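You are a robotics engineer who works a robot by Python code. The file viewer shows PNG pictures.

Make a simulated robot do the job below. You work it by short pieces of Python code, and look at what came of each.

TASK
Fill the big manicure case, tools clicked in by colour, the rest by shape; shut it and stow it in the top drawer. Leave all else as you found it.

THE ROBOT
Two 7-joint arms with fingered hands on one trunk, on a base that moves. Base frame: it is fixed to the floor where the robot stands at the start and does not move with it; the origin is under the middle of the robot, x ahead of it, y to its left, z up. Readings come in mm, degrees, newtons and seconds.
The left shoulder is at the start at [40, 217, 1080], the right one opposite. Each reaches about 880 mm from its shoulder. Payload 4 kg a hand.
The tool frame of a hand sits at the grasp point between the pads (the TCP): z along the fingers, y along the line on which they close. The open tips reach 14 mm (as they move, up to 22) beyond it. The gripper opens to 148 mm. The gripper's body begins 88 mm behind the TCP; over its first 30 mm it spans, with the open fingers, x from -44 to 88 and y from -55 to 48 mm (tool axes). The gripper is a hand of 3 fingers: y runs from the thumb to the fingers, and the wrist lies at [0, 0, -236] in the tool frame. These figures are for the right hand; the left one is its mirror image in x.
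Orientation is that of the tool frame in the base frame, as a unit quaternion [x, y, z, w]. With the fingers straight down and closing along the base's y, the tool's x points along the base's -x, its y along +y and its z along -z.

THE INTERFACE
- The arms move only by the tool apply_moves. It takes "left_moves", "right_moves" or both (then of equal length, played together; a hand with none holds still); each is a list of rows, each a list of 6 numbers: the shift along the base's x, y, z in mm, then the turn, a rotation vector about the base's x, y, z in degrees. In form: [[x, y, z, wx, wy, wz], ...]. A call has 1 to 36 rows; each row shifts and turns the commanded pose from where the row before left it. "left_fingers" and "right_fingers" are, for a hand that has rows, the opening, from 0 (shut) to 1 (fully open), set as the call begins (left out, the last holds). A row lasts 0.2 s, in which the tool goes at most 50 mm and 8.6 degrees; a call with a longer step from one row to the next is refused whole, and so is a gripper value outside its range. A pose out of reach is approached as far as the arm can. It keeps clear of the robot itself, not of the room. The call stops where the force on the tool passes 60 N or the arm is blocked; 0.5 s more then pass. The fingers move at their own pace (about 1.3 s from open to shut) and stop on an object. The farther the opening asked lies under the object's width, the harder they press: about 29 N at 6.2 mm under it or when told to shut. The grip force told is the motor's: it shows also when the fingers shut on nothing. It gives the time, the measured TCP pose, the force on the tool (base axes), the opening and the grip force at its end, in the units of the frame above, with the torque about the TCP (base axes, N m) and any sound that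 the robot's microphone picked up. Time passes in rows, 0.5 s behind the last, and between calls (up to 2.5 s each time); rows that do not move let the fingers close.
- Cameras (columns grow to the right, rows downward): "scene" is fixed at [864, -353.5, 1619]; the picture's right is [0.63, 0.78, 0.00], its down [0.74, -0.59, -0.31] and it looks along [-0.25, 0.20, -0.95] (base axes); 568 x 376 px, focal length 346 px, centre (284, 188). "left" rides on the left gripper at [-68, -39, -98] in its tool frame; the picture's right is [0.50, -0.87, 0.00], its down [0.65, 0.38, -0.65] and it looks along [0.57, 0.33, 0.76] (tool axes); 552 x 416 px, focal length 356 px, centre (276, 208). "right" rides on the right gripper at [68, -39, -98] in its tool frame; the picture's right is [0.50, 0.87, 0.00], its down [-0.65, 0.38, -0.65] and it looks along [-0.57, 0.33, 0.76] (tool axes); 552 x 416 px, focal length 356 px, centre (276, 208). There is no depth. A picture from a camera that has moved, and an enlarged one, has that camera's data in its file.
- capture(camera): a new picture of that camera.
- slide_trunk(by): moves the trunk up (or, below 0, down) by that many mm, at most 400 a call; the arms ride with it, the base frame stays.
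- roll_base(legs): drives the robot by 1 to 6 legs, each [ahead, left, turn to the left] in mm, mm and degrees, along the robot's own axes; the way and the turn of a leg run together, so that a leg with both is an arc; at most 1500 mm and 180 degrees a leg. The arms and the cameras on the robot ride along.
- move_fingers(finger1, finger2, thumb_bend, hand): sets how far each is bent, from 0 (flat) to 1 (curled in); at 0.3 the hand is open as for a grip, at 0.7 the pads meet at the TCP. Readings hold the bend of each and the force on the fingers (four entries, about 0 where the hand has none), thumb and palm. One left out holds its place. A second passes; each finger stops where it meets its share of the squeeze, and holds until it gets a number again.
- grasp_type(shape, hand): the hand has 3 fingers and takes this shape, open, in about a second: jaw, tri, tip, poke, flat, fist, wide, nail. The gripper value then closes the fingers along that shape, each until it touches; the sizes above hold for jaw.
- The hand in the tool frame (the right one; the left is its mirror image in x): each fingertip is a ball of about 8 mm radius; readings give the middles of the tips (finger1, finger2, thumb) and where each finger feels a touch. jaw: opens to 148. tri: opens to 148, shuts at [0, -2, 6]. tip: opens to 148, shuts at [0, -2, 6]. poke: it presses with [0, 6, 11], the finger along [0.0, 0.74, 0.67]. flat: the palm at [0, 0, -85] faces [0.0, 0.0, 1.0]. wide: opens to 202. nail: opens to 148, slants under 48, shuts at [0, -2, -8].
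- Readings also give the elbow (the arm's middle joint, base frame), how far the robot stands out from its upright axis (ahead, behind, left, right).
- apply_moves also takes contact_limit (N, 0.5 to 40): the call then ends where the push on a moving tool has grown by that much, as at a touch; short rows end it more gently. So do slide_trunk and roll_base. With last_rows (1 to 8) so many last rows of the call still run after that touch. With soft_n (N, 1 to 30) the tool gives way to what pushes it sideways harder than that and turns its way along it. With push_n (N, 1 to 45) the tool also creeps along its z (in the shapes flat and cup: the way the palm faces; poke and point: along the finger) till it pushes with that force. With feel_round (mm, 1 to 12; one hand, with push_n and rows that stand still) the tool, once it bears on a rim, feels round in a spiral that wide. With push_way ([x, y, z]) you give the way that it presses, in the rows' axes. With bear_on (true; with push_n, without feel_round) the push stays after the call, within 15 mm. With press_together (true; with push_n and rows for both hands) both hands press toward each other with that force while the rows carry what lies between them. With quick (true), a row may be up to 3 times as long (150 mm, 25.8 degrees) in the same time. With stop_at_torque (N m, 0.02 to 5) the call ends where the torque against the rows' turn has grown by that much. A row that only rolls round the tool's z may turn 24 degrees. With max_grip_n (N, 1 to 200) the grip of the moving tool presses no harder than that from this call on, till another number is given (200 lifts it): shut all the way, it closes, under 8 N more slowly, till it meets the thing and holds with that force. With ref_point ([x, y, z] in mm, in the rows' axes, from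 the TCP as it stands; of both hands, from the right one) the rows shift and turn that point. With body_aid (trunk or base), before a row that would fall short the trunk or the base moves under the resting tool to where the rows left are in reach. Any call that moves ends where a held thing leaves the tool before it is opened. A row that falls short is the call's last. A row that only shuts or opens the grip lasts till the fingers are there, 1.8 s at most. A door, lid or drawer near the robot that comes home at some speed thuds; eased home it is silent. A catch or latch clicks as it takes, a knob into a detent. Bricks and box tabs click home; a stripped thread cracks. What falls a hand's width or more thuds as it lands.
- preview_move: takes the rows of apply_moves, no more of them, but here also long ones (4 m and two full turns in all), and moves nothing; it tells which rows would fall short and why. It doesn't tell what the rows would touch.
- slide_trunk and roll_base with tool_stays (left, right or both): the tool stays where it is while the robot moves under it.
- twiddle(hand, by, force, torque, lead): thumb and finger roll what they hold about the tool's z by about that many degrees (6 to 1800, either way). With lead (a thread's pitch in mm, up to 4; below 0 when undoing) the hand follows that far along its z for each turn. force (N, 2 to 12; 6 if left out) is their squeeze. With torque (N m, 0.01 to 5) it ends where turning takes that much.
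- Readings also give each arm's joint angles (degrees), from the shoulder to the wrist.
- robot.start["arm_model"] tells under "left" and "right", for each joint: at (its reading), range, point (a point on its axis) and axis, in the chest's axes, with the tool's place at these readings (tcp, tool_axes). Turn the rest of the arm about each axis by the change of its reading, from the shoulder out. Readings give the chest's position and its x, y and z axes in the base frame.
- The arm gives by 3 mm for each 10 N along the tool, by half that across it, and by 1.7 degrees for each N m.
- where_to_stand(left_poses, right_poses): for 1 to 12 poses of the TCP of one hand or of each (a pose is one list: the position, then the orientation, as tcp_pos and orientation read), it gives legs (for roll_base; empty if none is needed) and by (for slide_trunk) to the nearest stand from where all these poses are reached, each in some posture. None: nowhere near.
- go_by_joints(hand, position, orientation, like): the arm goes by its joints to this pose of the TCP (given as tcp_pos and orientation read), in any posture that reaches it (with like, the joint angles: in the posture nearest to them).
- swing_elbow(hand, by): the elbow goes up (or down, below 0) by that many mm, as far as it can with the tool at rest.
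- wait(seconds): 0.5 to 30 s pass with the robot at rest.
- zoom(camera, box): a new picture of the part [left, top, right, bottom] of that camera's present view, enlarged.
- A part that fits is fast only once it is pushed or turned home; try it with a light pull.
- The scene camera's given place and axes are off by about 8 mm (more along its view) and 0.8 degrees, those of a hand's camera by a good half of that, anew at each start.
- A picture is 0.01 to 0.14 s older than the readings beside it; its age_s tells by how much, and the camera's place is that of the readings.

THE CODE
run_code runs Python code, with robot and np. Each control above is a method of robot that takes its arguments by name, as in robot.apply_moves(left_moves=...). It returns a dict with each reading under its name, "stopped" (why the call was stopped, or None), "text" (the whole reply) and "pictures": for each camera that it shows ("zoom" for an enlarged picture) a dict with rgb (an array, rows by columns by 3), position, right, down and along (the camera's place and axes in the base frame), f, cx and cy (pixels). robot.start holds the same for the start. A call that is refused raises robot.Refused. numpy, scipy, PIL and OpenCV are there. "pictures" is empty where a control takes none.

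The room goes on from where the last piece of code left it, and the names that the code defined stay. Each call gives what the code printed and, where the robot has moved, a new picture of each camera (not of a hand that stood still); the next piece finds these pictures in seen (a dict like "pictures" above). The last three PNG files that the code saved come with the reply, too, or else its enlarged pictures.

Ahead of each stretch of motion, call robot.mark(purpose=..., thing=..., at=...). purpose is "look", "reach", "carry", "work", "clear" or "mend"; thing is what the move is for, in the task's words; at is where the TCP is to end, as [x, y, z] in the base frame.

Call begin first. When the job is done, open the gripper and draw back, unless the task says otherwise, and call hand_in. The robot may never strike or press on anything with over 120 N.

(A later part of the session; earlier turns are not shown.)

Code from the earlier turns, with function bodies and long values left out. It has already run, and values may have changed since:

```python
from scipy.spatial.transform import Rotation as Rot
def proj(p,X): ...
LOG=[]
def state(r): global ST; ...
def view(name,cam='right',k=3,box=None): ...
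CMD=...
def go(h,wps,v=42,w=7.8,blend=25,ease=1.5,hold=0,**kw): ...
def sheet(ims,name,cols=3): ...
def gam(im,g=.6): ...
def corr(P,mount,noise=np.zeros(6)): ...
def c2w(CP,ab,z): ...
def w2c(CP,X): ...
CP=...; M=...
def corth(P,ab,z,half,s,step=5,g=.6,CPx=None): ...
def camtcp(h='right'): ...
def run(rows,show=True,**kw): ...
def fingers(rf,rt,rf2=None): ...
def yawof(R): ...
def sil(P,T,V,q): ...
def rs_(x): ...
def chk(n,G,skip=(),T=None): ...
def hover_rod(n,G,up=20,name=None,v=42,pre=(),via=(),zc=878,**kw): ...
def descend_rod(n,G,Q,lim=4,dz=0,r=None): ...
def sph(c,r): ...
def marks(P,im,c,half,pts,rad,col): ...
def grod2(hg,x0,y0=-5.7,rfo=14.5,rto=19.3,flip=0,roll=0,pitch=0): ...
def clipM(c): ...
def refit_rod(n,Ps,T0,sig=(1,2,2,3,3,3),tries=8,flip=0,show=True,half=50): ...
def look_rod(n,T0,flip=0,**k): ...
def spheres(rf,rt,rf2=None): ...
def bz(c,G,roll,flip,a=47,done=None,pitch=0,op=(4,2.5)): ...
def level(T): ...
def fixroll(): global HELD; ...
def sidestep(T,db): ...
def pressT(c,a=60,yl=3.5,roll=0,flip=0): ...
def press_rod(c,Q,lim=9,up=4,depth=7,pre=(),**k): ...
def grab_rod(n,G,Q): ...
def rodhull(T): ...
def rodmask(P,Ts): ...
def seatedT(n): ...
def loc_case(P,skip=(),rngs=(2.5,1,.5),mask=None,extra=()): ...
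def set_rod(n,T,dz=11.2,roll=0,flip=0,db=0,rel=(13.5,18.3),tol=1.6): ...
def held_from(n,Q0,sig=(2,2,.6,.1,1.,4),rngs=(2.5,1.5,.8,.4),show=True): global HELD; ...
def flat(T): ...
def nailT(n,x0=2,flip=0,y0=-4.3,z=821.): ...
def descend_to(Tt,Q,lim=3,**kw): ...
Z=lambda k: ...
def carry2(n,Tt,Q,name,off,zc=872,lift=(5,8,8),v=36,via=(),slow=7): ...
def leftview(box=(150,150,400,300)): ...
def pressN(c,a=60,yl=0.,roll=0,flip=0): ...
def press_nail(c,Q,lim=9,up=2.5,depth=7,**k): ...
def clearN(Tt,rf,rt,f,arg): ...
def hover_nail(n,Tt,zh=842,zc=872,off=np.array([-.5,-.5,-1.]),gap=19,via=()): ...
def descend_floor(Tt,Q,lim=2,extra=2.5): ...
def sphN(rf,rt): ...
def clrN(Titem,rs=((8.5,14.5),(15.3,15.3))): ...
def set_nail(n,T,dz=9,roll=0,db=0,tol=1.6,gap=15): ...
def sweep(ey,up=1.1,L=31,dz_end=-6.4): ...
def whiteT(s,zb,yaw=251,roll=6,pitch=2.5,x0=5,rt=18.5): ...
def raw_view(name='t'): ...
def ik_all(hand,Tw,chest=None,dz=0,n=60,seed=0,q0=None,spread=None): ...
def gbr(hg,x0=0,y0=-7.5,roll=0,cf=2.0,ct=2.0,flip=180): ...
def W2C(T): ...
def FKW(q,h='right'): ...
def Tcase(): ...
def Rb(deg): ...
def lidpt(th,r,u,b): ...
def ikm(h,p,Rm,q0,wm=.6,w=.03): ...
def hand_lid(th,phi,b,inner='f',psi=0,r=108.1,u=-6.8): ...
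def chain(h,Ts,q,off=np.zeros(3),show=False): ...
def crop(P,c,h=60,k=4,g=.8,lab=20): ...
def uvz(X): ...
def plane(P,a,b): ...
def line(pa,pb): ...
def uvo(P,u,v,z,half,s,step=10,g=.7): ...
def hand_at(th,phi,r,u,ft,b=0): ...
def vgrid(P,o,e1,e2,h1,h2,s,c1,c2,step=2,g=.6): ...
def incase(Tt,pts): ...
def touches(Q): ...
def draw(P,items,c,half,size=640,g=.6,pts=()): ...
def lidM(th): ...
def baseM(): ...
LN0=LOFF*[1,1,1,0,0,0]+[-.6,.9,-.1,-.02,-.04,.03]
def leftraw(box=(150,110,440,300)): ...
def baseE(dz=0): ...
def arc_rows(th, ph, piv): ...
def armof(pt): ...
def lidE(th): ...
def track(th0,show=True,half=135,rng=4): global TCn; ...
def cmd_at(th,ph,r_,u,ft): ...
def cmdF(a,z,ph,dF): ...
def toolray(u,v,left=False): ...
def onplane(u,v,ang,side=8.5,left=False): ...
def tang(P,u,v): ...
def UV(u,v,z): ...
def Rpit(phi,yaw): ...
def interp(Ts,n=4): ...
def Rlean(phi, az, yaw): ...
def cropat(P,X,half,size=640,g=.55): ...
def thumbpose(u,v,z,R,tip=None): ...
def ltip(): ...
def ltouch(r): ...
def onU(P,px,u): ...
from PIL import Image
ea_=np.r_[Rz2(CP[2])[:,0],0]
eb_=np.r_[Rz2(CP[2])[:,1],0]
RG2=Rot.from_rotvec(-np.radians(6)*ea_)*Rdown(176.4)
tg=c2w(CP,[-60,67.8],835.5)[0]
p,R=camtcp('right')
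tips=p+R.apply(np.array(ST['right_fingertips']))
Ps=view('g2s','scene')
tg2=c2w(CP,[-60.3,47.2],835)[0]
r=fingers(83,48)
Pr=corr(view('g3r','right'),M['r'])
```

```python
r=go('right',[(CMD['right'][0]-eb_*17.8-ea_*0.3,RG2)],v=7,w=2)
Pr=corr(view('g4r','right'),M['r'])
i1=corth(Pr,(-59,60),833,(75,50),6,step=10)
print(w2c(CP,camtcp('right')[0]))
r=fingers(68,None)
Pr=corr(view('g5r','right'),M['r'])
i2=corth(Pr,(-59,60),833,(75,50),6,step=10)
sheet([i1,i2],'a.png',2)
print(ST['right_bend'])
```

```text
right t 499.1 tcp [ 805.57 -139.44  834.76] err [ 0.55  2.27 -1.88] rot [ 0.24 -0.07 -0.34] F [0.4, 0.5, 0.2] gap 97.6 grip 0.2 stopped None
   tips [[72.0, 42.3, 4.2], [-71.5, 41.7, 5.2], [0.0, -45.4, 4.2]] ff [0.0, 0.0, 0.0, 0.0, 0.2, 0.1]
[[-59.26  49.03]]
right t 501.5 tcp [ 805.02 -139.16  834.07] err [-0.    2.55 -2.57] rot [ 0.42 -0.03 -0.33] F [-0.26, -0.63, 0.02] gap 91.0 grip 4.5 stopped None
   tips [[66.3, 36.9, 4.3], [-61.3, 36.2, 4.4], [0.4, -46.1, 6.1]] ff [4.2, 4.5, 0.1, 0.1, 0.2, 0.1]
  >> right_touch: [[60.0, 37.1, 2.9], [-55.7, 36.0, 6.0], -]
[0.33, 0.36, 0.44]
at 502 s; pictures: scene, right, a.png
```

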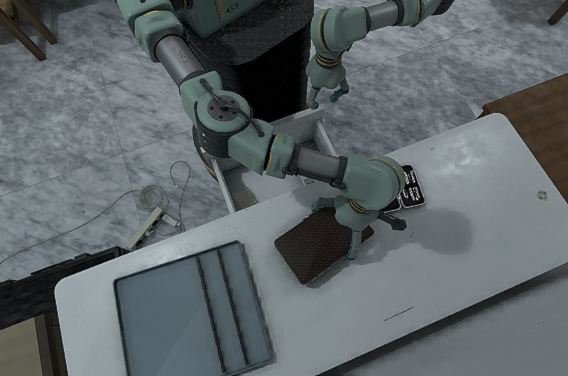

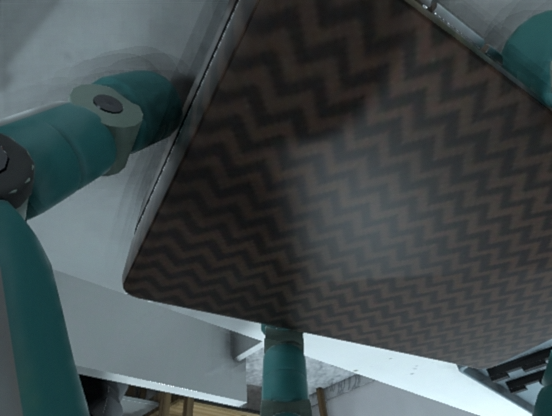

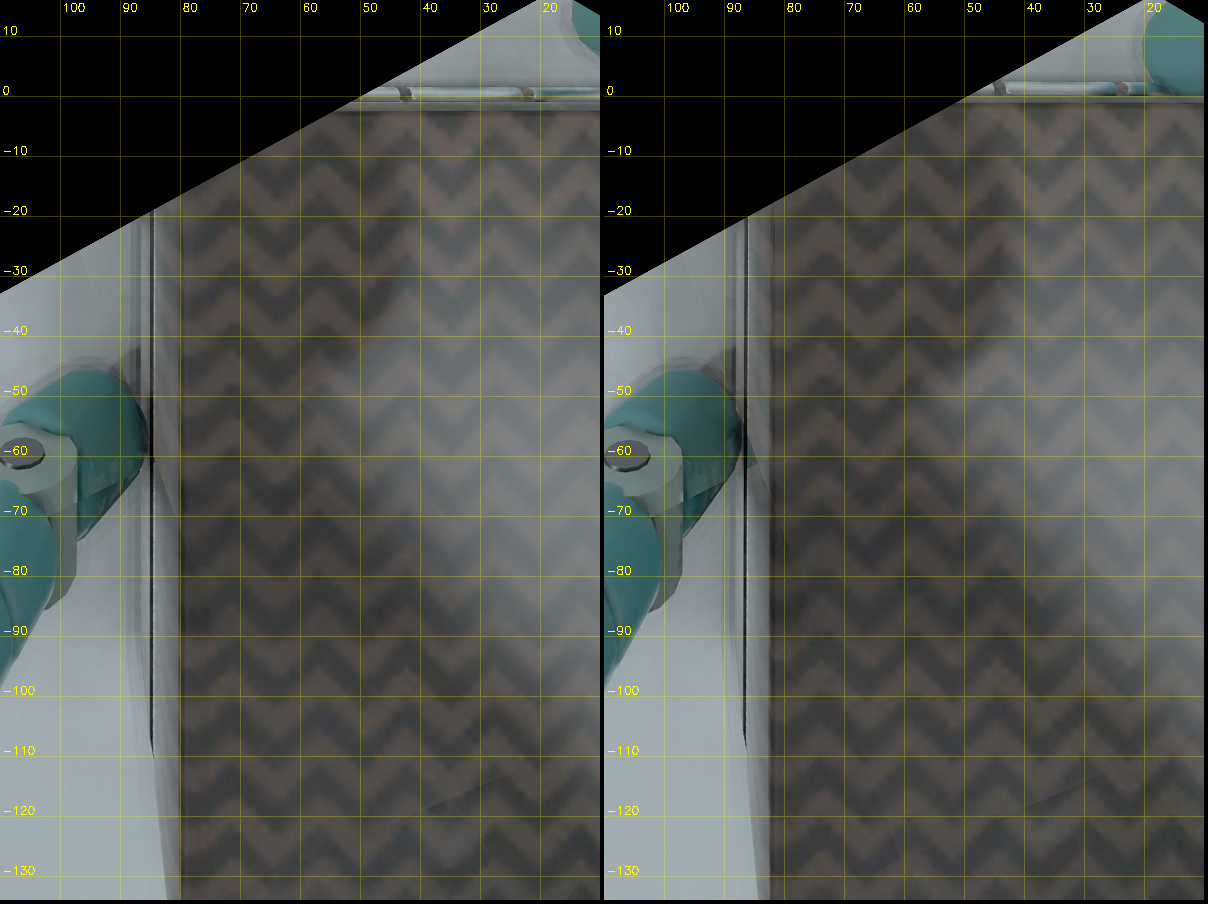

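```python
for L in LOG:
    ff=L.get('right_finger forces')
    if ff and max(ff)>3.0: print(L['time_s'],L['right_shape'],'gap',L['right_finger_gap'],'grip',L['right_grip_force'],ff)
print()
for L in LOG:
    ff=L.get('left_finger forces')
    if ff and max(ff)>3.0: print(L['time_s'],L['left_shape'],'gap',L['left_finger_gap'],'grip',L['left_grip_force'],ff)
Image.fromarray(gam(Pr['rgb'],.6)).save('a.png')
```

```text
18.4 tip gap 32.6 grip 5.1 [4.7, 5.1, 0.1, 0.0, 7.9, 0.0]
27.1 fingers gap 25.6 grip 7.2 [4.1, 4.1, 0.0, 0.0, 6.9, 0.0]
29.2 fingers gap 25.6 grip 7.2 [3.9, 4.2, 0.1, 0.1, 7.0, 0.0]
30.8 fingers gap 25.6 grip 7.5 [4.0, 4.6, 0.0, 0.1, 7.1, 0.0]
31.5 fingers gap 25.1 grip 9.0 [5.7, 4.2, 0.0, 0.0, 7.4, 0.1]
32.1 fingers gap 25.1 grip 8.4 [5.9, 4.2, 0.1, 0.0, 7.3, 0.0]
35.9 fingers gap 41.3 grip 2.3 [3.1, 0.1, 0.1, 0.0, 0.1, 0.0]
40.7 fingers gap 26.5 grip 2.8 [1.1, 1.8, 0.0, 0.1, 3.3, 0.0]
49.9 fingers gap 12.1 grip 4.9 [3.2, 2.3, 0.0, 0.0, 4.6, 0.0]
57.4 fingers gap 12.7 grip 6.0 [3.6, 3.2, 0.0, 0.0, 5.0, 0.1]
61.9 fingers gap 12.7 grip 4.9 [3.7, 3.4, 0.0, 0.0, 3.8, 0.0]
62.6 fingers gap 12.7 grip 4.4 [2.9, 2.0, 0.1, 0.0, 3.4, 0.0]
64.3 fingers gap 12.7 grip 4.4 [2.6, 2.0, 0.0, 0.0, 3.6, 0.0]
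72.7 fingers gap 13.7 grip 7.6 [3.5, 4.0, 0.1, 0.0, 7.8, 0.0]
78.0 fingers gap 13.7 grip 8.2 [3.5, 4.0, 0.0, 0.0, 7.6, 0.1]
79.9 fingers gap 13.7 grip 8.5 [3.5, 5.1, 0.1, 0.0, 7.8, 0.0]
90.2 fingers gap 15.2 grip 5.7 [3.5, 3.0, 0.0, 0.0, 4.9, 0.0]
93.0 fingers gap 14.9 grip 8.1 [3.9, 3.7, 0.0, 0.0, 7.7, 0.0]
98.4 fingers gap 14.8 grip 8.0 [4.2, 4.0, 0.0, 0.1, 8.1, 0.0]
99.2 fingers gap 15.3 grip 5.9 [2.9, 3.2, 0.0, 0.1, 6.2, 0.1]
100.9 fingers gap 15.3 grip 6.4 [3.0, 3.1, 0.1, 0.0, 6.2, 0.1]
101.6 fingers gap 15.6 grip 3.9 [2.1, 2.3, 0.1, 0.0, 4.3, 0.1]
110.3 fingers gap 21.8 grip 6.8 [3.8, 3.9, 0.0, 0.0, 5.7, 0.0]
115.0 fingers gap 21.4 grip 6.8 [3.7, 3.8, 0.0, 0.0, 5.5, 0.0]
126.0 fingers gap 23.7 grip 8.3 [4.0, 4.2, 0.1, 0.0, 8.6, 0.1]
130.8 fingers gap 23.0 grip 8.1 [4.1, 4.3, 0.1, 0.0, 8.4, 0.1]
132.6 fingers gap 23.8 grip 6.7 [3.3, 3.4, 0.0, 0.0, 6.5, 0.1]
140.5 fingers gap 16.2 grip 4.8 [3.0, 2.4, 0.1, 0.0, 5.7, 0.0]
145.3 fingers gap 16.7 grip 4.3 [2.1, 2.3, 0.0, 0.1, 4.2, 0.0]
146.0 fingers gap 16.7 grip 4.0 [2.1, 2.3, 0.0, 0.0, 4.3, 0.1]
148.1 fingers gap 16.9 grip 3.6 [1.7, 1.7, 0.0, 0.0, 3.5, 0.1]
157.4 fingers gap 14.0 grip 5.1 [2.5, 2.3, 0.0, 0.0, 4.6, 0.1]
161.8 fingers gap 12.8 grip 4.6 [1.7, 2.8, 0.0, 0.1, 4.9, 0.1]
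162.9 fingers gap 12.8 grip 4.7 [1.8, 2.8, 0.1, 0.1, 4.8, 0.0]
164.3 fingers gap 12.3 grip 3.7 [1.3, 2.4, 0.0, 0.1, 3.9, 0.0]
172.6 fingers gap 6.7 grip 4.8 [2.7, 2.2, 0.0, 0.0, 5.3, 0.1]
178.3 fingers gap 6.9 grip 7.1 [3.7, 3.7, 0.0, 0.1, 7.0, 0.1]
182.3 fingers gap 6.7 grip 6.9 [3.5, 3.5, 0.0, 0.0, 7.0, 0.1]
183.9 fingers gap 6.7 grip 7.4 [3.7, 3.6, 0.1, 0.1, 7.6, 0.0]
185.4 fingers gap 6.4 grip 6.9 [3.9, 2.0, 0.0, 0.0, 7.0, 0.1]
196.9 fingers gap 6.7 grip 7.7 [3.5, 3.8, 0.1, 0.0, 7.3, 0.0]
201.5 fingers gap 6.8 grip 7.1 [3.3, 3.8, 0.0, 0.0, 7.0, 0.0]
202.9 fingers gap 6.7 grip 7.3 [3.9, 3.8, 0.1, 0.0, 7.0, 0.0]
213.7 fingers gap 6.6 grip 8.2 [4.0, 4.2, 0.1, 0.0, 8.0, 0.0]
218.5 fingers gap 6.4 grip 7.8 [4.0, 4.3, 0.0, 0.0, 8.0, 0.0]
219.6 fingers gap 6.4 grip 7.9 [3.8, 4.3, 0.0, 0.1, 8.0, 0.0]
232.1 fingers gap 7.3 grip 5.4 [2.8, 2.6, 0.1, 0.0, 5.7, 0.0]
240.8 fingers gap 6.0 grip 10.0 [5.3, 5.4, 0.1, 0.0, 8.7, 0.1]
245.1 fingers gap 5.8 grip 10.1 [5.2, 5.4, 0.0, 0.1, 8.6, 0.1]
246.1 fingers gap 5.8 grip 10.4 [5.4, 5.4, 0.1, 0.0, 9.3, 0.0]
262.4 nail gap 6.2 grip 4.9 [5.6, 6.3, 0.0, 0.0, 7.2, 0.0]
268.2 nail gap 5.6 grip 5.6 [5.8, 6.8, 0.1, 0.0, 6.0, 0.0]
269.5 nail gap 5.6 grip 4.8 [5.9, 6.8, 0.0, 0.0, 6.1, 0.1]
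281.3 nail gap 15.3 grip 0.1 [2.5, 4.2, 0.0, 0.0, 0.0, 0.1]
284.2 nail gap 6.1 grip 4.6 [5.2, 5.0, 0.0, 0.0, 7.9, 0.1]
285.3 nail gap 5.8 grip 5.7 [5.1, 4.9, 0.0, 0.0, 7.6, 0.0]
290.2 nail gap 6.5 grip 5.1 [4.3, 4.5, 0.1, 0.0, 5.7, 0.1]
291.6 nail gap 6.5 grip 5.4 [4.3, 4.5, 0.1, 0.0, 5.6, 0.1]
311.5 nail gap 7.0 grip 5.2 [6.7, 6.0, 0.0, 0.0, 5.8, 0.0]
317.4 nail gap 6.5 grip 5.2 [6.2, 5.4, 0.0, 0.0, 4.8, 0.0]
319.3 nail gap 6.5 grip 4.9 [6.2, 5.4, 0.0, 0.0, 4.8, 0.0]
337.1 nail gap 7.9 grip 5.4 [2.9, 3.9, 0.0, 0.1, 4.7, 0.0]
341.7 nail gap 7.6 grip 5.1 [0.0, 3.9, 0.1, 0.0, 4.4, 0.0]
343.6 nail gap 7.6 grip 4.5 [0.0, 4.0, 0.0, 0.0, 4.3, 0.1]
344.8 nail gap 7.6 grip 4.9 [0.1, 3.9, 0.0, 0.0, 4.3, 0.0]
366.8 fingers gap 13.5 grip 6.4 [2.4, 3.6, 0.0, 0.0, 6.2, 0.0]
371.8 fingers gap 12.5 grip 7.4 [3.3, 4.1, 0.0, 0.1, 7.5, 0.0]
374.4 fingers gap 12.6 grip 7.7 [3.3, 4.4, 0.0, 0.0, 7.4, 0.0]
405.2 fingers gap 15.6 grip 3.8 [2.9, 2.9, 0.0, 0.0, 4.0, 0.1]
406.1 fingers gap 15.3 grip 4.3 [2.9, 3.1, 0.1, 0.1, 4.2, 0.0]
408.2 fingers gap 15.3 grip 5.5 [3.0, 3.1, 0.1, 0.0, 4.9, 0.0]
410.9 fingers gap 15.2 grip 7.8 [4.5, 4.4, 0.1, 0.0, 6.4, 0.0]
412.4 fingers gap 15.3 grip 8.6 [4.5, 4.4, 0.1, 0.1, 7.6, 0.0]
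495.9 fingers gap 83.1 grip 4.9 [4.9, 4.5, 0.0, 0.0, 0.0, 0.1]
501.5 fingers gap 91.0 grip 4.5 [4.2, 4.5, 0.1, 0.1, 0.2, 0.1]

440.0 jaw gap 147.3 grip 0.2 [0.0, 0.0, 0.1, 0.0, 9.2, 0.0]
442.2 jaw gap 147.8 grip 0.0 [0.0, 0.1, 0.1, 0.0, 15.7, 0.1]
448.8 fingers gap 154.8 grip 1.9 [0.0, 0.1, 0.0, 0.1, 3.3, 0.1]
454.4 fingers gap 154.8 grip 8.1 [0.1, 0.0, 0.0, 0.0, 15.4, 0.0]
457.6 fingers gap 156.5 grip 11.4 [0.1, 0.1, 0.0, 0.1, 22.4, 0.0]
465.1 jaw gap 25.8 grip 14.0 [5.6, 5.5, 0.0, 0.0, 12.6, 0.0]
470.3 jaw gap 25.8 grip 14.6 [6.6, 6.6, 0.1, 0.0, 16.2, 0.0]
at 502 s; pictures: a.png
```

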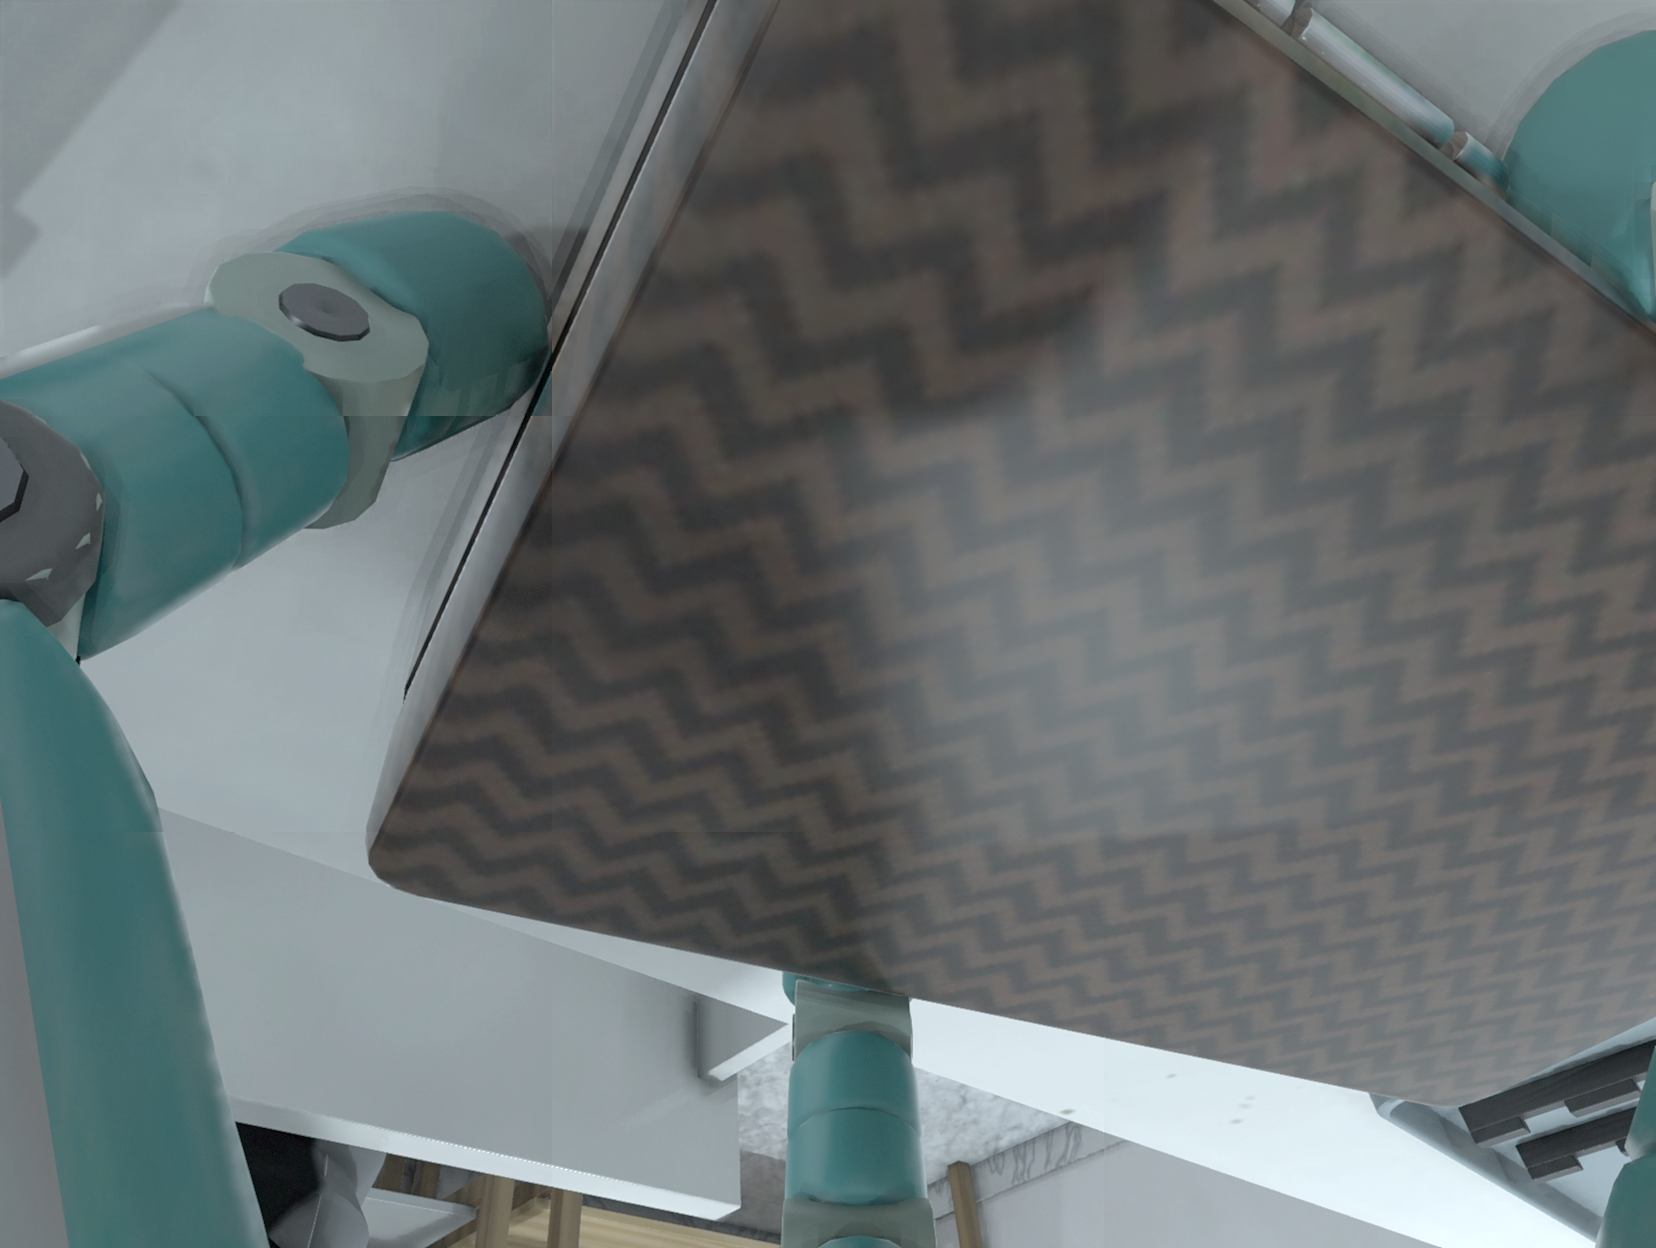

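```python
robot.mark(purpose='reach',thing='big manicure case',at=camtcp('right')[0].tolist())
r=fingers(58,None)
Pr=corr(view('g6r','right'),M['r'])
i2=corth(Pr,(-59,60),833,(75,50),6,step=10)
Image.fromarray(i2).save('a.png');print(ST['right_bend'])
```

```text
right t 502.4 tcp [ 804.83 -139.57  835.41] err [-0.19  2.14 -1.24] rot [ 0.27 -0.02 -0.28] F [0.3, -0.78, 0.19] gap 89.5 grip 7.2 stopped None
   tips [[65.6, 34.9, 4.7], [-62.9, 34.4, 6.1], [-0.5, -46.7, 3.9]] ff [6.6, 5.6, 0.0, 0.1, 2.0, 0.0]
  >> right_touch: [[60.0, 34.8, 3.2], [-56.8, 34.1, 6.4], [-0.1, -40.1, 5.1]]
[0.34, 0.36, 0.47]
at 502 s; pictures: scene, a.png
```

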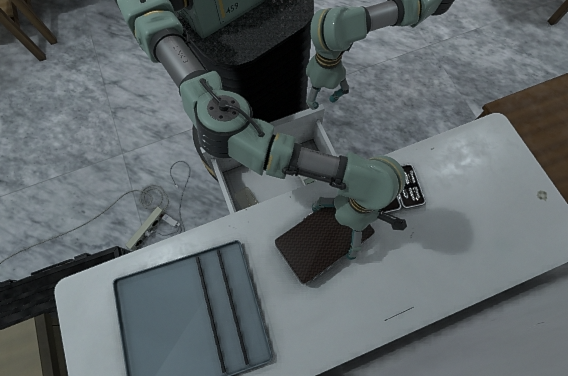

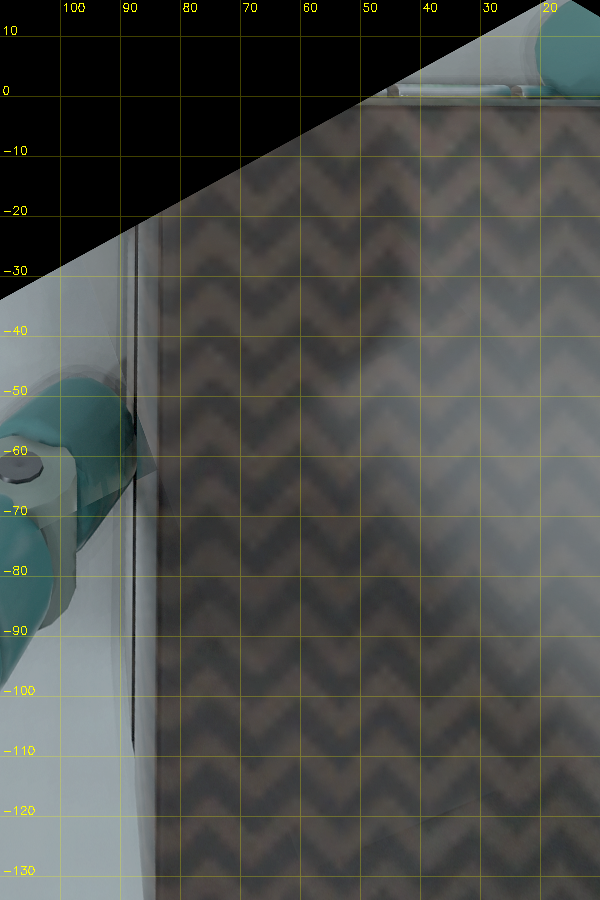

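```python
r=fingers(None,44.5)
Pr=corr(view('g7r','right'),M['r'])
i2=corth(Pr,(-59,60),833,(75,50),6,step=10)
Image.fromarray(i2).save('a.png');print(ST['right_bend'])
```

```text
right t 504.0 tcp [ 804.28 -138.85  834.23] err [-0.74  2.86 -2.41] rot [ 0.63  0.06 -0.3 ] F [-0.19, 0.9, 0.0] gap 87.3 grip 10.8 stopped None
   tips [[64.3, 38.7, 5.2], [-62.8, 37.2, 4.7], [-1.1, -41.4, 5.6]] ff [6.7, 6.9, 0.0, 0.1, 8.7, 0.0]
  >> right_touch: [[60.3, 37.6, 3.4], [-57.3, 37.2, 4.4], [-0.3, -35.9, 6.6]]
[0.34, 0.35, 0.52]
at 504 s; pictures: scene, a.png
```

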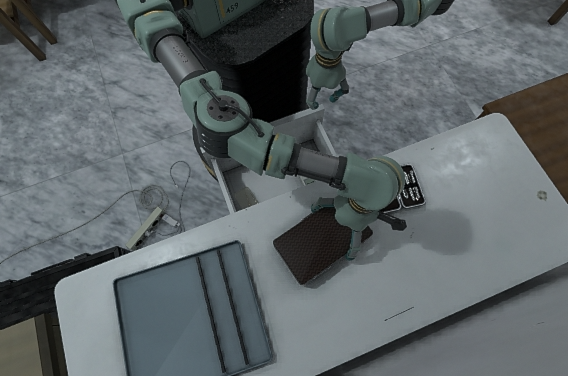

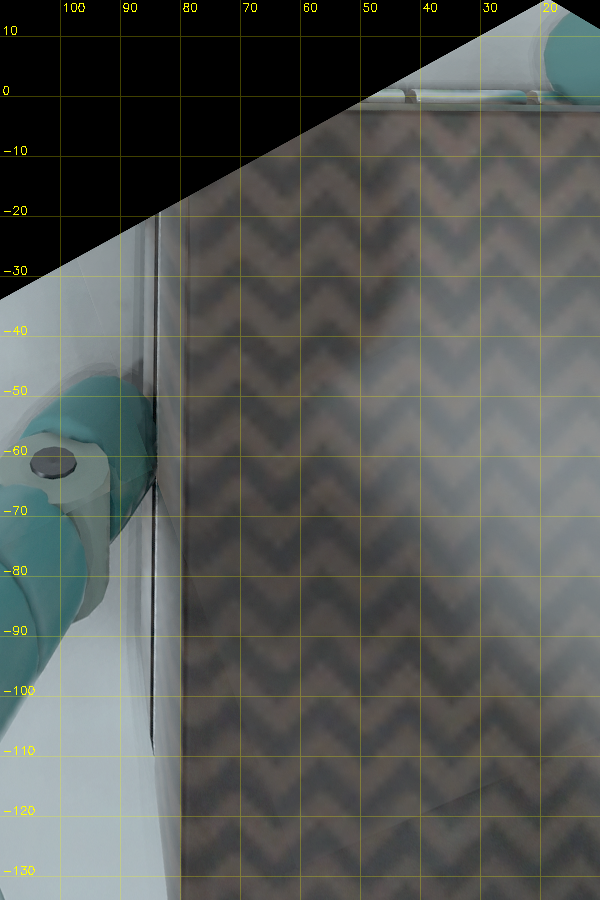

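```python
robot.mark(purpose='carry',thing='big manicure case',at=(CMD['right'][0]+[0,0,12]).tolist())
Pr0=Pr
r=go('right',[(CMD['right'][0]+[0,0,13],RG2)],v=4,w=2,hold=3)
print(r['right_moment'],r['right_contact_force'])
Pr=corr(view('g8r','right'),M['r']);Ps=view('g8s','scene');Pl=corr(view('g8l','left'),M['l'],LN0)
sheet([gam(Pr0['rgb'],.6)[::2,::2],gam(Pr['rgb'],.6)[::2,::2]],'a.png',2)
Image.fromarray(gam(Ps['rgb'][450:950,700:1300],.7)).resize((1200,1000)).save('c.png')
```

```text
right t 506.2 tcp [ 805.27 -139.    849.57] err [ 0.25  2.71 -0.08] rot [ 0.32  0.06 -0.19] F [0.18, -0.02, -5.36] gap 85.2 grip 9.0 stopped None
   tips [[64.1, 37.5, 5.6], [-62.7, 36.0, 5.9], [0.4, -39.0, 5.1]] ff [6.3, 6.3, 0.0, 0.0, 6.0, 0.0]
  >> right_touch: [[60.2, 37.5, 4.1], [-58.8, 36.0, 4.4], [-1.1, -33.0, 6.1]]
[0.26, 0.05, -0.02] [0.0, -0.4, -5.2]
at 506 s; pictures: scene, right, a.png, c.png
```

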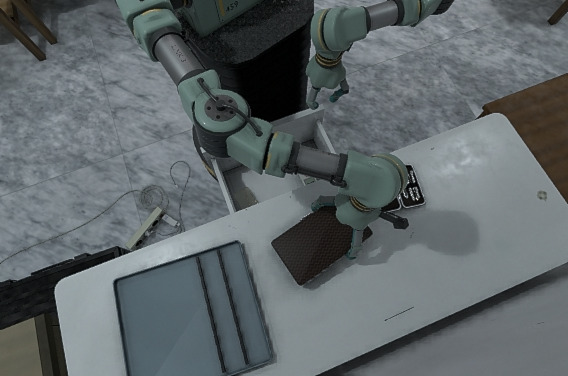

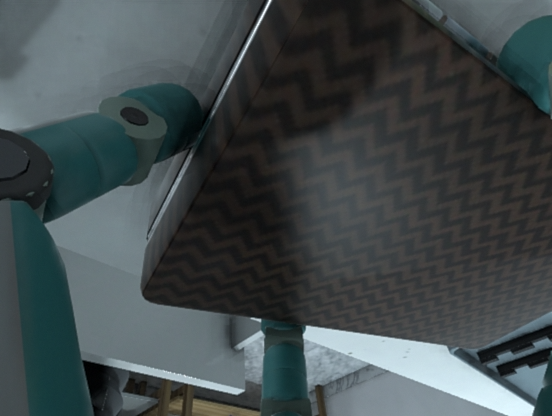

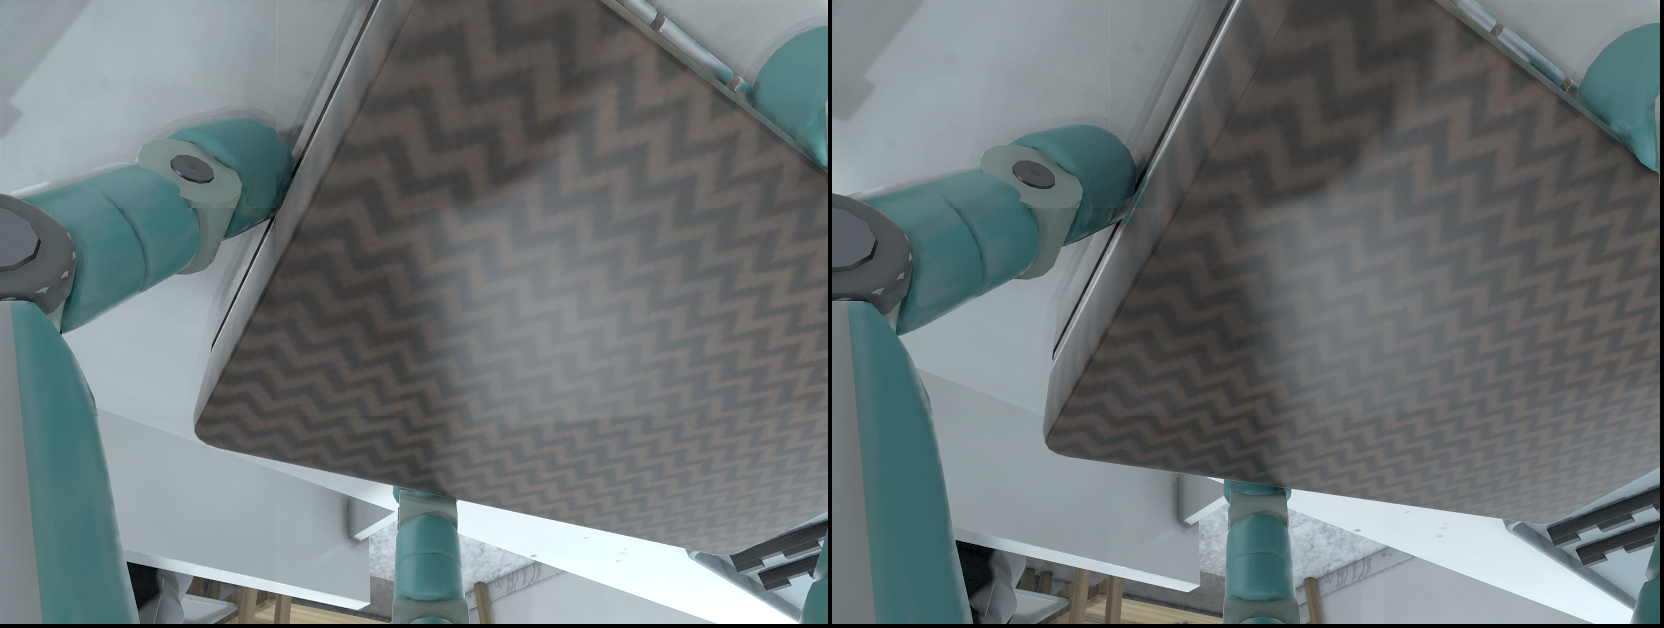

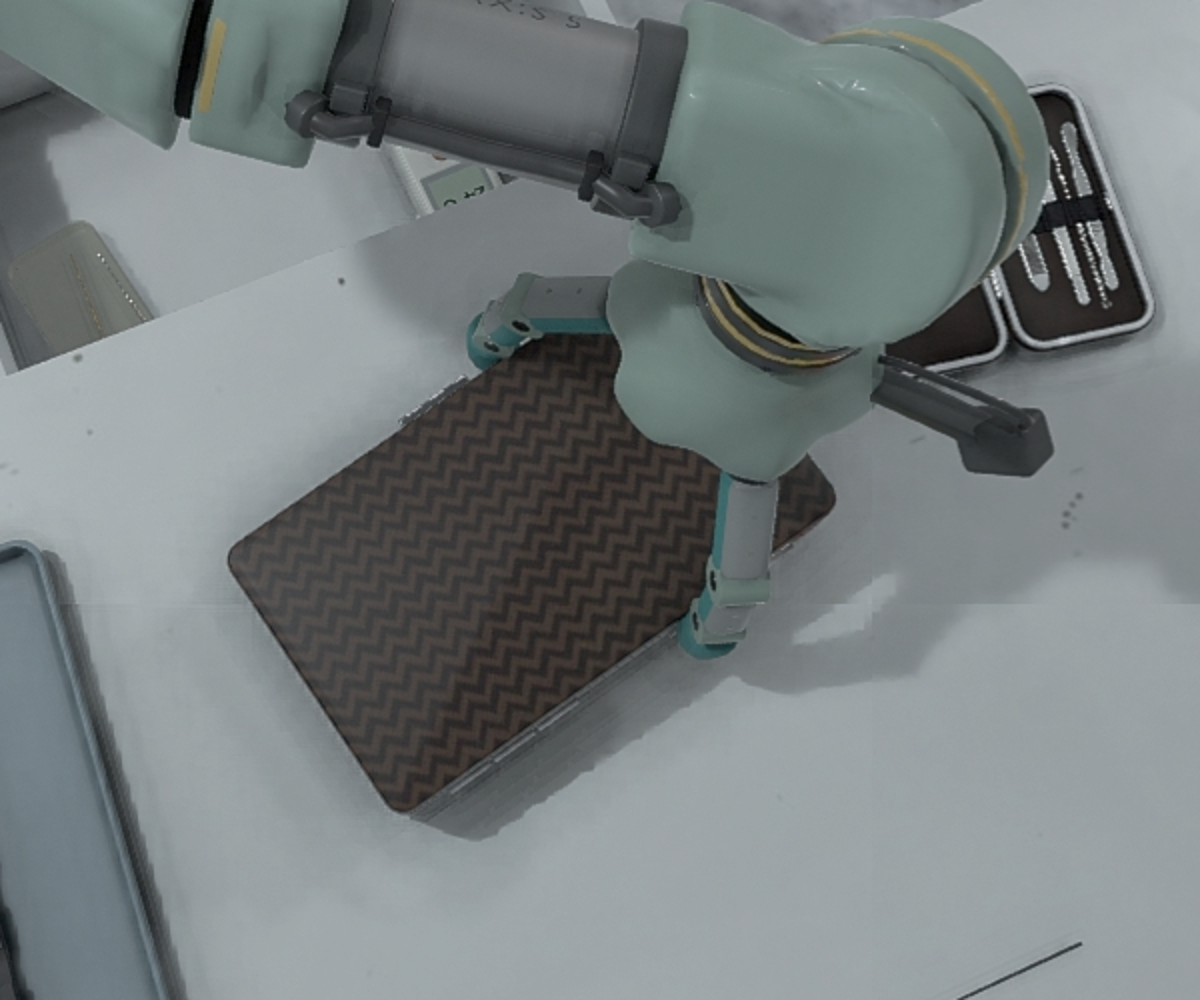

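```python
from scipy.optimize import least_squares
from scipy.ndimage import map_coordinates, gaussian_filter
def prep(P,s1=2,s2=25):
    g=np.log(P['rgb'].astype(float).mean(2)+4);return gaussian_filter(g,s1)-gaussian_filter(g,s2)
def samp(G,uv): return map_coordinates(G,[uv[:,1],uv[:,0]],order=1,mode='nearest')
# reference: top plane in Pr0
Image.fromarray(corth(Pr0,(-59,0),854,(75,120),5,step=10)).save('a.png')
Image.fromarray(corth(Pr,(-59,0),868,(75,120),5,step=10)).save('b.png')
```

```text
at 506 s; pictures: a.png, b.png
```

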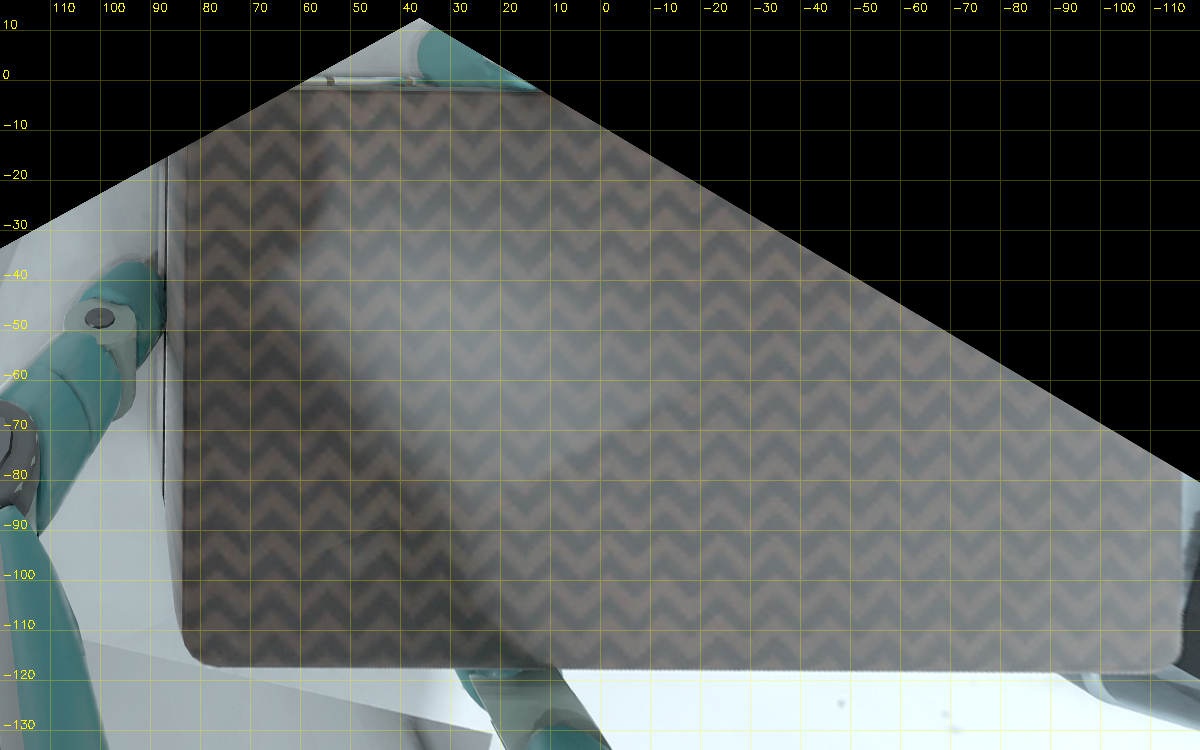

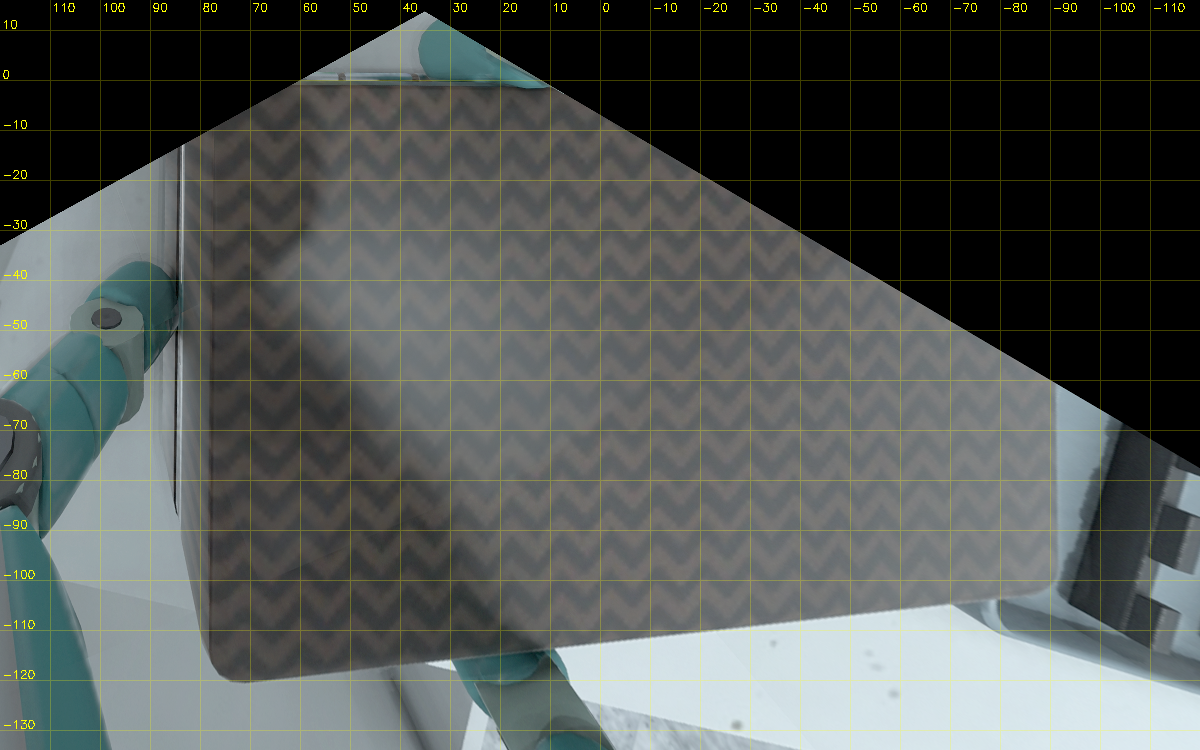

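```python
G0=prep(Pr0)
aa,bb=np.meshgrid(np.arange(-116,-3,1.),np.arange(-115,81,1.));AB=np.c_[aa.ravel(),bb.ravel()]
X0=c2w(CP,AB,854);uv0=proj(Pr0,X0);H_,W_=G0.shape
ok=(uv0[:,0]>8)&(uv0[:,0]<W_-40)&(uv0[:,1]>8)&(uv0[:,1]<H_-8)
X0=X0[ok];ref=samp(G0,uv0[ok]);C0=c2w(CP,[-59.7,-16.7],854)[0]
Rc0=Rot.from_euler('z',CP[2]+0.25,degrees=True)
Lc=Rc0.inv().apply(X0-C0)   # local coords of top (origin centre of top)
def casefit(P,C,R,scales=(6,3,2)):
    x=np.zeros(6)
    for s in scales:
        G=prep(P,s);rf=samp(prep(Pr0,s),uv0[ok])
        def res(x):
            X=C+x[:3]+(Rot.from_rotvec(np.radians(x[3:]))*R).apply(Lc);uv=proj(P,X)
            ins=(uv[:,0]>4)&(uv[:,0]<W_-4)&(uv[:,1]>4)&(uv[:,1]<H_-4)
            return (samp(G,uv)-rf)*ins
        o=least_squares(res,x,loss='soft_l1',f_scale=.03,diff_step=None,x_scale=1.,jac=lambda x:np.stack([(res(x+e*.05)-res(x-e*.05))/.1 for e in np.eye(6)],1));x=o.x
    return C+x[:3],Rot.from_rotvec(np.radians(x[3:]))*R,np.sqrt(np.mean(o.fun**2)),rf.std()
best=[]
for tl in (3,4,5):
  for db in (-5,-3):
    C,R,e,s=casefit(Pr,C0+eb_*db+[0,0,15.5-1.75*tl],Rot.from_rotvec(ea_*np.radians(tl))*Rc0)
    print(tl,db,w2c(CP,C),C[2],np.degrees((Rc0.inv()*R).as_rotvec()),e,s);best.append((e,C,R))
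e,C1,R1=min(best,key=lambda t:t[0])
box=np.array([[a,b,z] for z in (0,-41) for a,b in ((-58,100),(58,100),(58,-100),(-58,-100))])
print((C1+R1.apply(box)).round(1))
Image.fromarray(gam(Pl['rgb'],.7)).save('a.png')
```

```text
3 -5 [[-58.81 -21.22]] 863.4661126951576 [ 4.11  0.46 -0.13] 0.03821645858757515 0.11994518573171031
3 -3 [[-58.81 -21.22]] 863.4661126947815 [ 4.11  0.46 -0.13] 0.03821645858759996 0.11994518573171031
4 -5 [[-58.81 -21.22]] 863.4661124767307 [ 4.11  0.46 -0.13] 0.03821645597893989 0.11994518573171031
4 -3 [[-58.81 -21.22]] 863.4661124771939 [ 4.11  0.46 -0.13] 0.03821645597884702 0.11994518573171031
5 -5 [[-58.81 -21.22]] 863.466111610957 [ 4.11  0.46 -0.13] 0.03821645200751786 0.11994518573171031
5 -3 [[-58.81 -21.22]] 863.4661116108591 [ 4.11  0.46 -0.13] 0.03821645200753158 0.11994518573171031
[[ 749.9 -106.3  871.1]
 [ 865.7 -113.7  870.2]
 [ 852.8 -312.8  855.8]
 [ 737.1 -305.4  856.8]
 [ 749.8 -103.4  830.2]
 [ 865.5 -110.8  829.3]
 [ 852.7 -309.8  814.9]
 [ 736.9 -302.5  815.9]]
at 506 s; pictures: a.png
```

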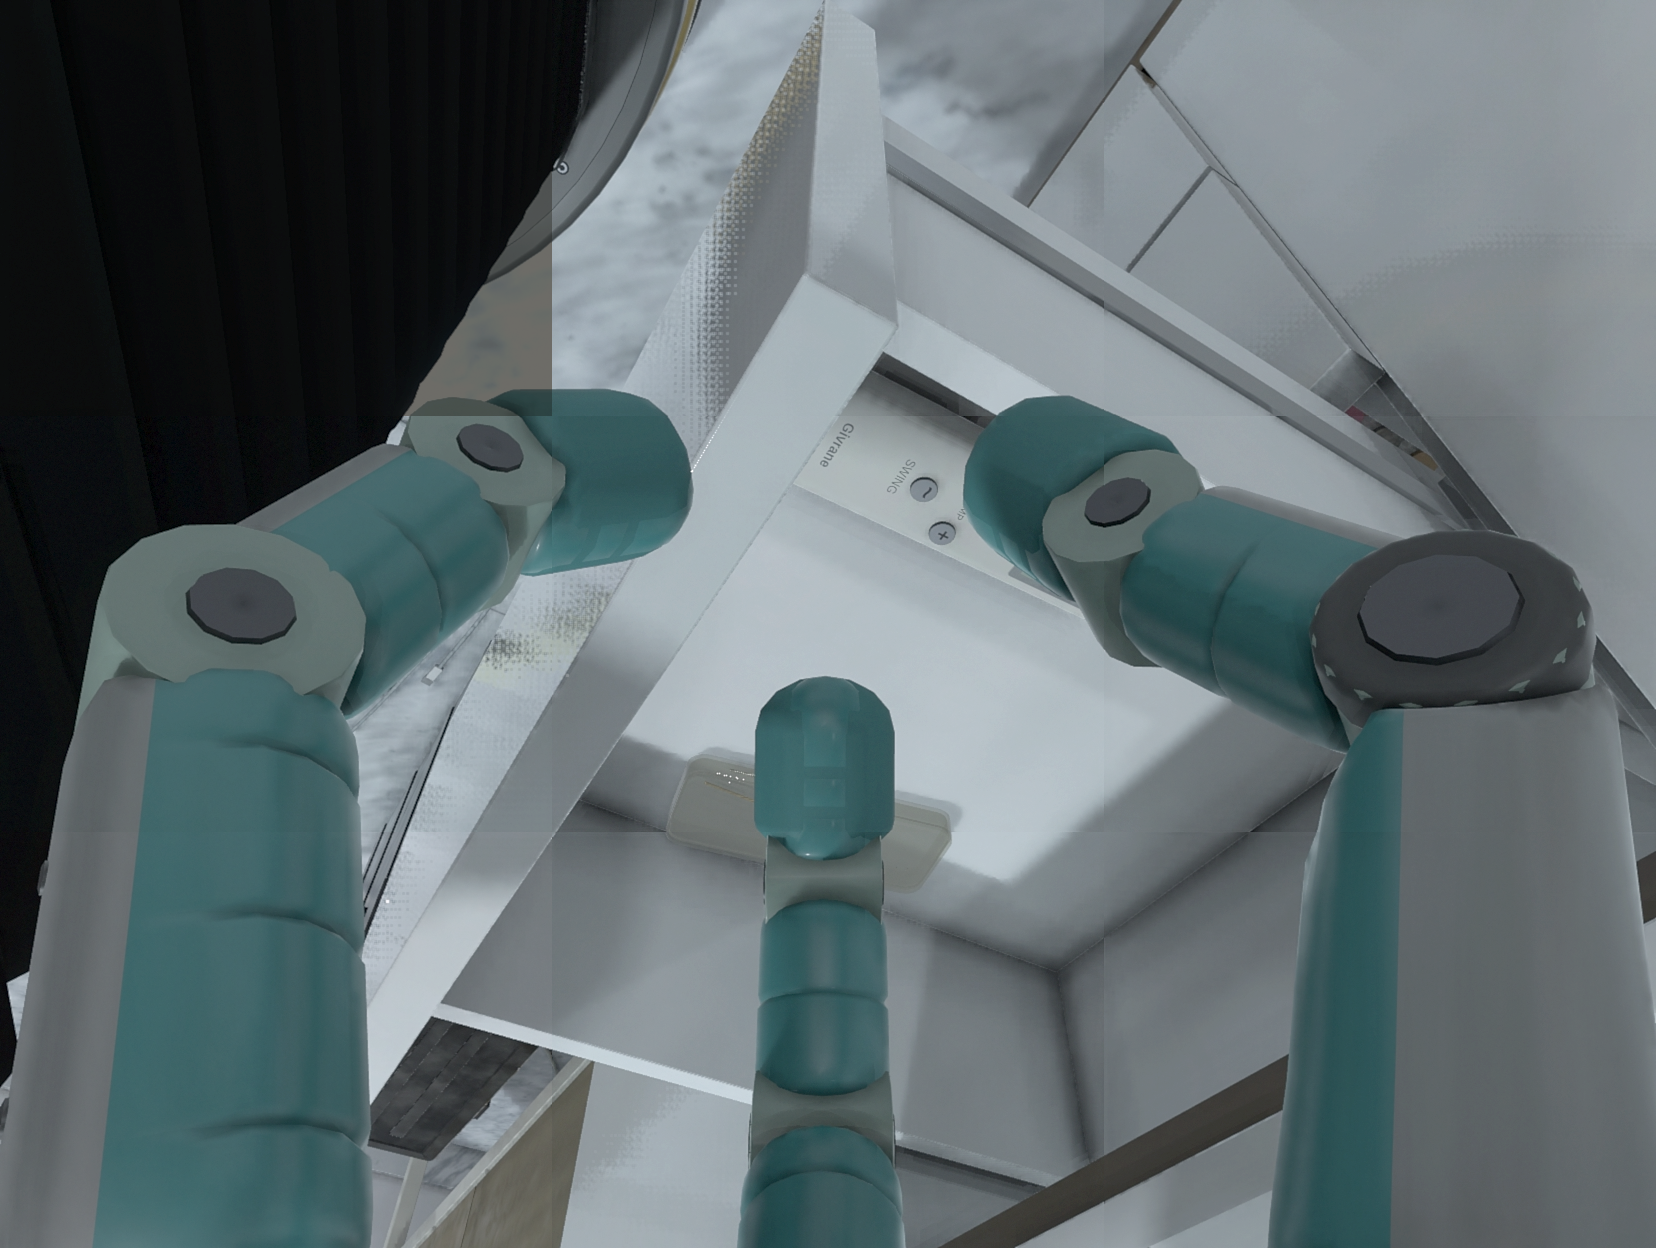

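```python
r=run({'right':np.zeros((1,6))},max_grip_n=45)
r=fingers(45,None)
print(r['right_moment'],r['right_bend'])
Pr=corr(view('g9r','right'),M['r'])
C1,R1,e,s=casefit(Pr,C1,R1);print(w2c(CP,C1),C1[2],np.degrees((Rc0.inv()*R1).as_rotvec()),e)
print((C1+R1.apply(box))[4:].round(1))
Image.fromarray(gam(Pr['rgb'],.6)).save('a.png')
```

```text
right t 506.4 tcp [ 805.25 -138.88  849.37] err [ 0.23  2.83 -0.28] rot [ 0.21  0.08 -0.2 ] F [0.18, 0.02, -6.16] gap 85.1 grip 9.3 stopped None
   tips [[64.1, 37.5, 5.6], [-62.7, 36.0, 5.9], [0.4, -39.0, 5.1]] ff [6.4, 6.4, 0.0, 0.0, 6.1, 0.1]
  >> right_touch: [[60.0, 37.0, 3.7], [-58.8, 35.5, 5.1], [0.1, -32.7, 6.0]]
right t 507.3 tcp [ 804.9  -140.3   848.73] err [-0.12  1.41 -0.91] rot [ 0.14  0.09 -0.1 ] F [-0.07, 0.2, -5.63] gap 84.3 grip 12.4 stopped None
   tips [[65.4, 36.5, 4.7], [-63.3, 35.3, 5.3], [0.4, -39.0, 5.1]] ff [8.5, 8.1, 0.1, 0.0, 7.7, 0.0]
  >> right_touch: [[59.6, 36.4, 3.6], [-57.7, 34.6, 5.0], [-0.2, -33.7, 6.1]]
[0.32, -0.01, 0.01] [0.34, 0.35, 0.52]
[[-59.15 -21.86]] 862.6477362684202 [ 3.85  0.49 -0.06] 0.037199602426828224
[[ 749.2 -104.2  829. ]
 [ 865.  -111.5  828. ]
 [ 852.4 -310.6  814.5]
 [ 736.6 -303.3  815.5]]
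at 507 s; pictures: scene, a.png
```

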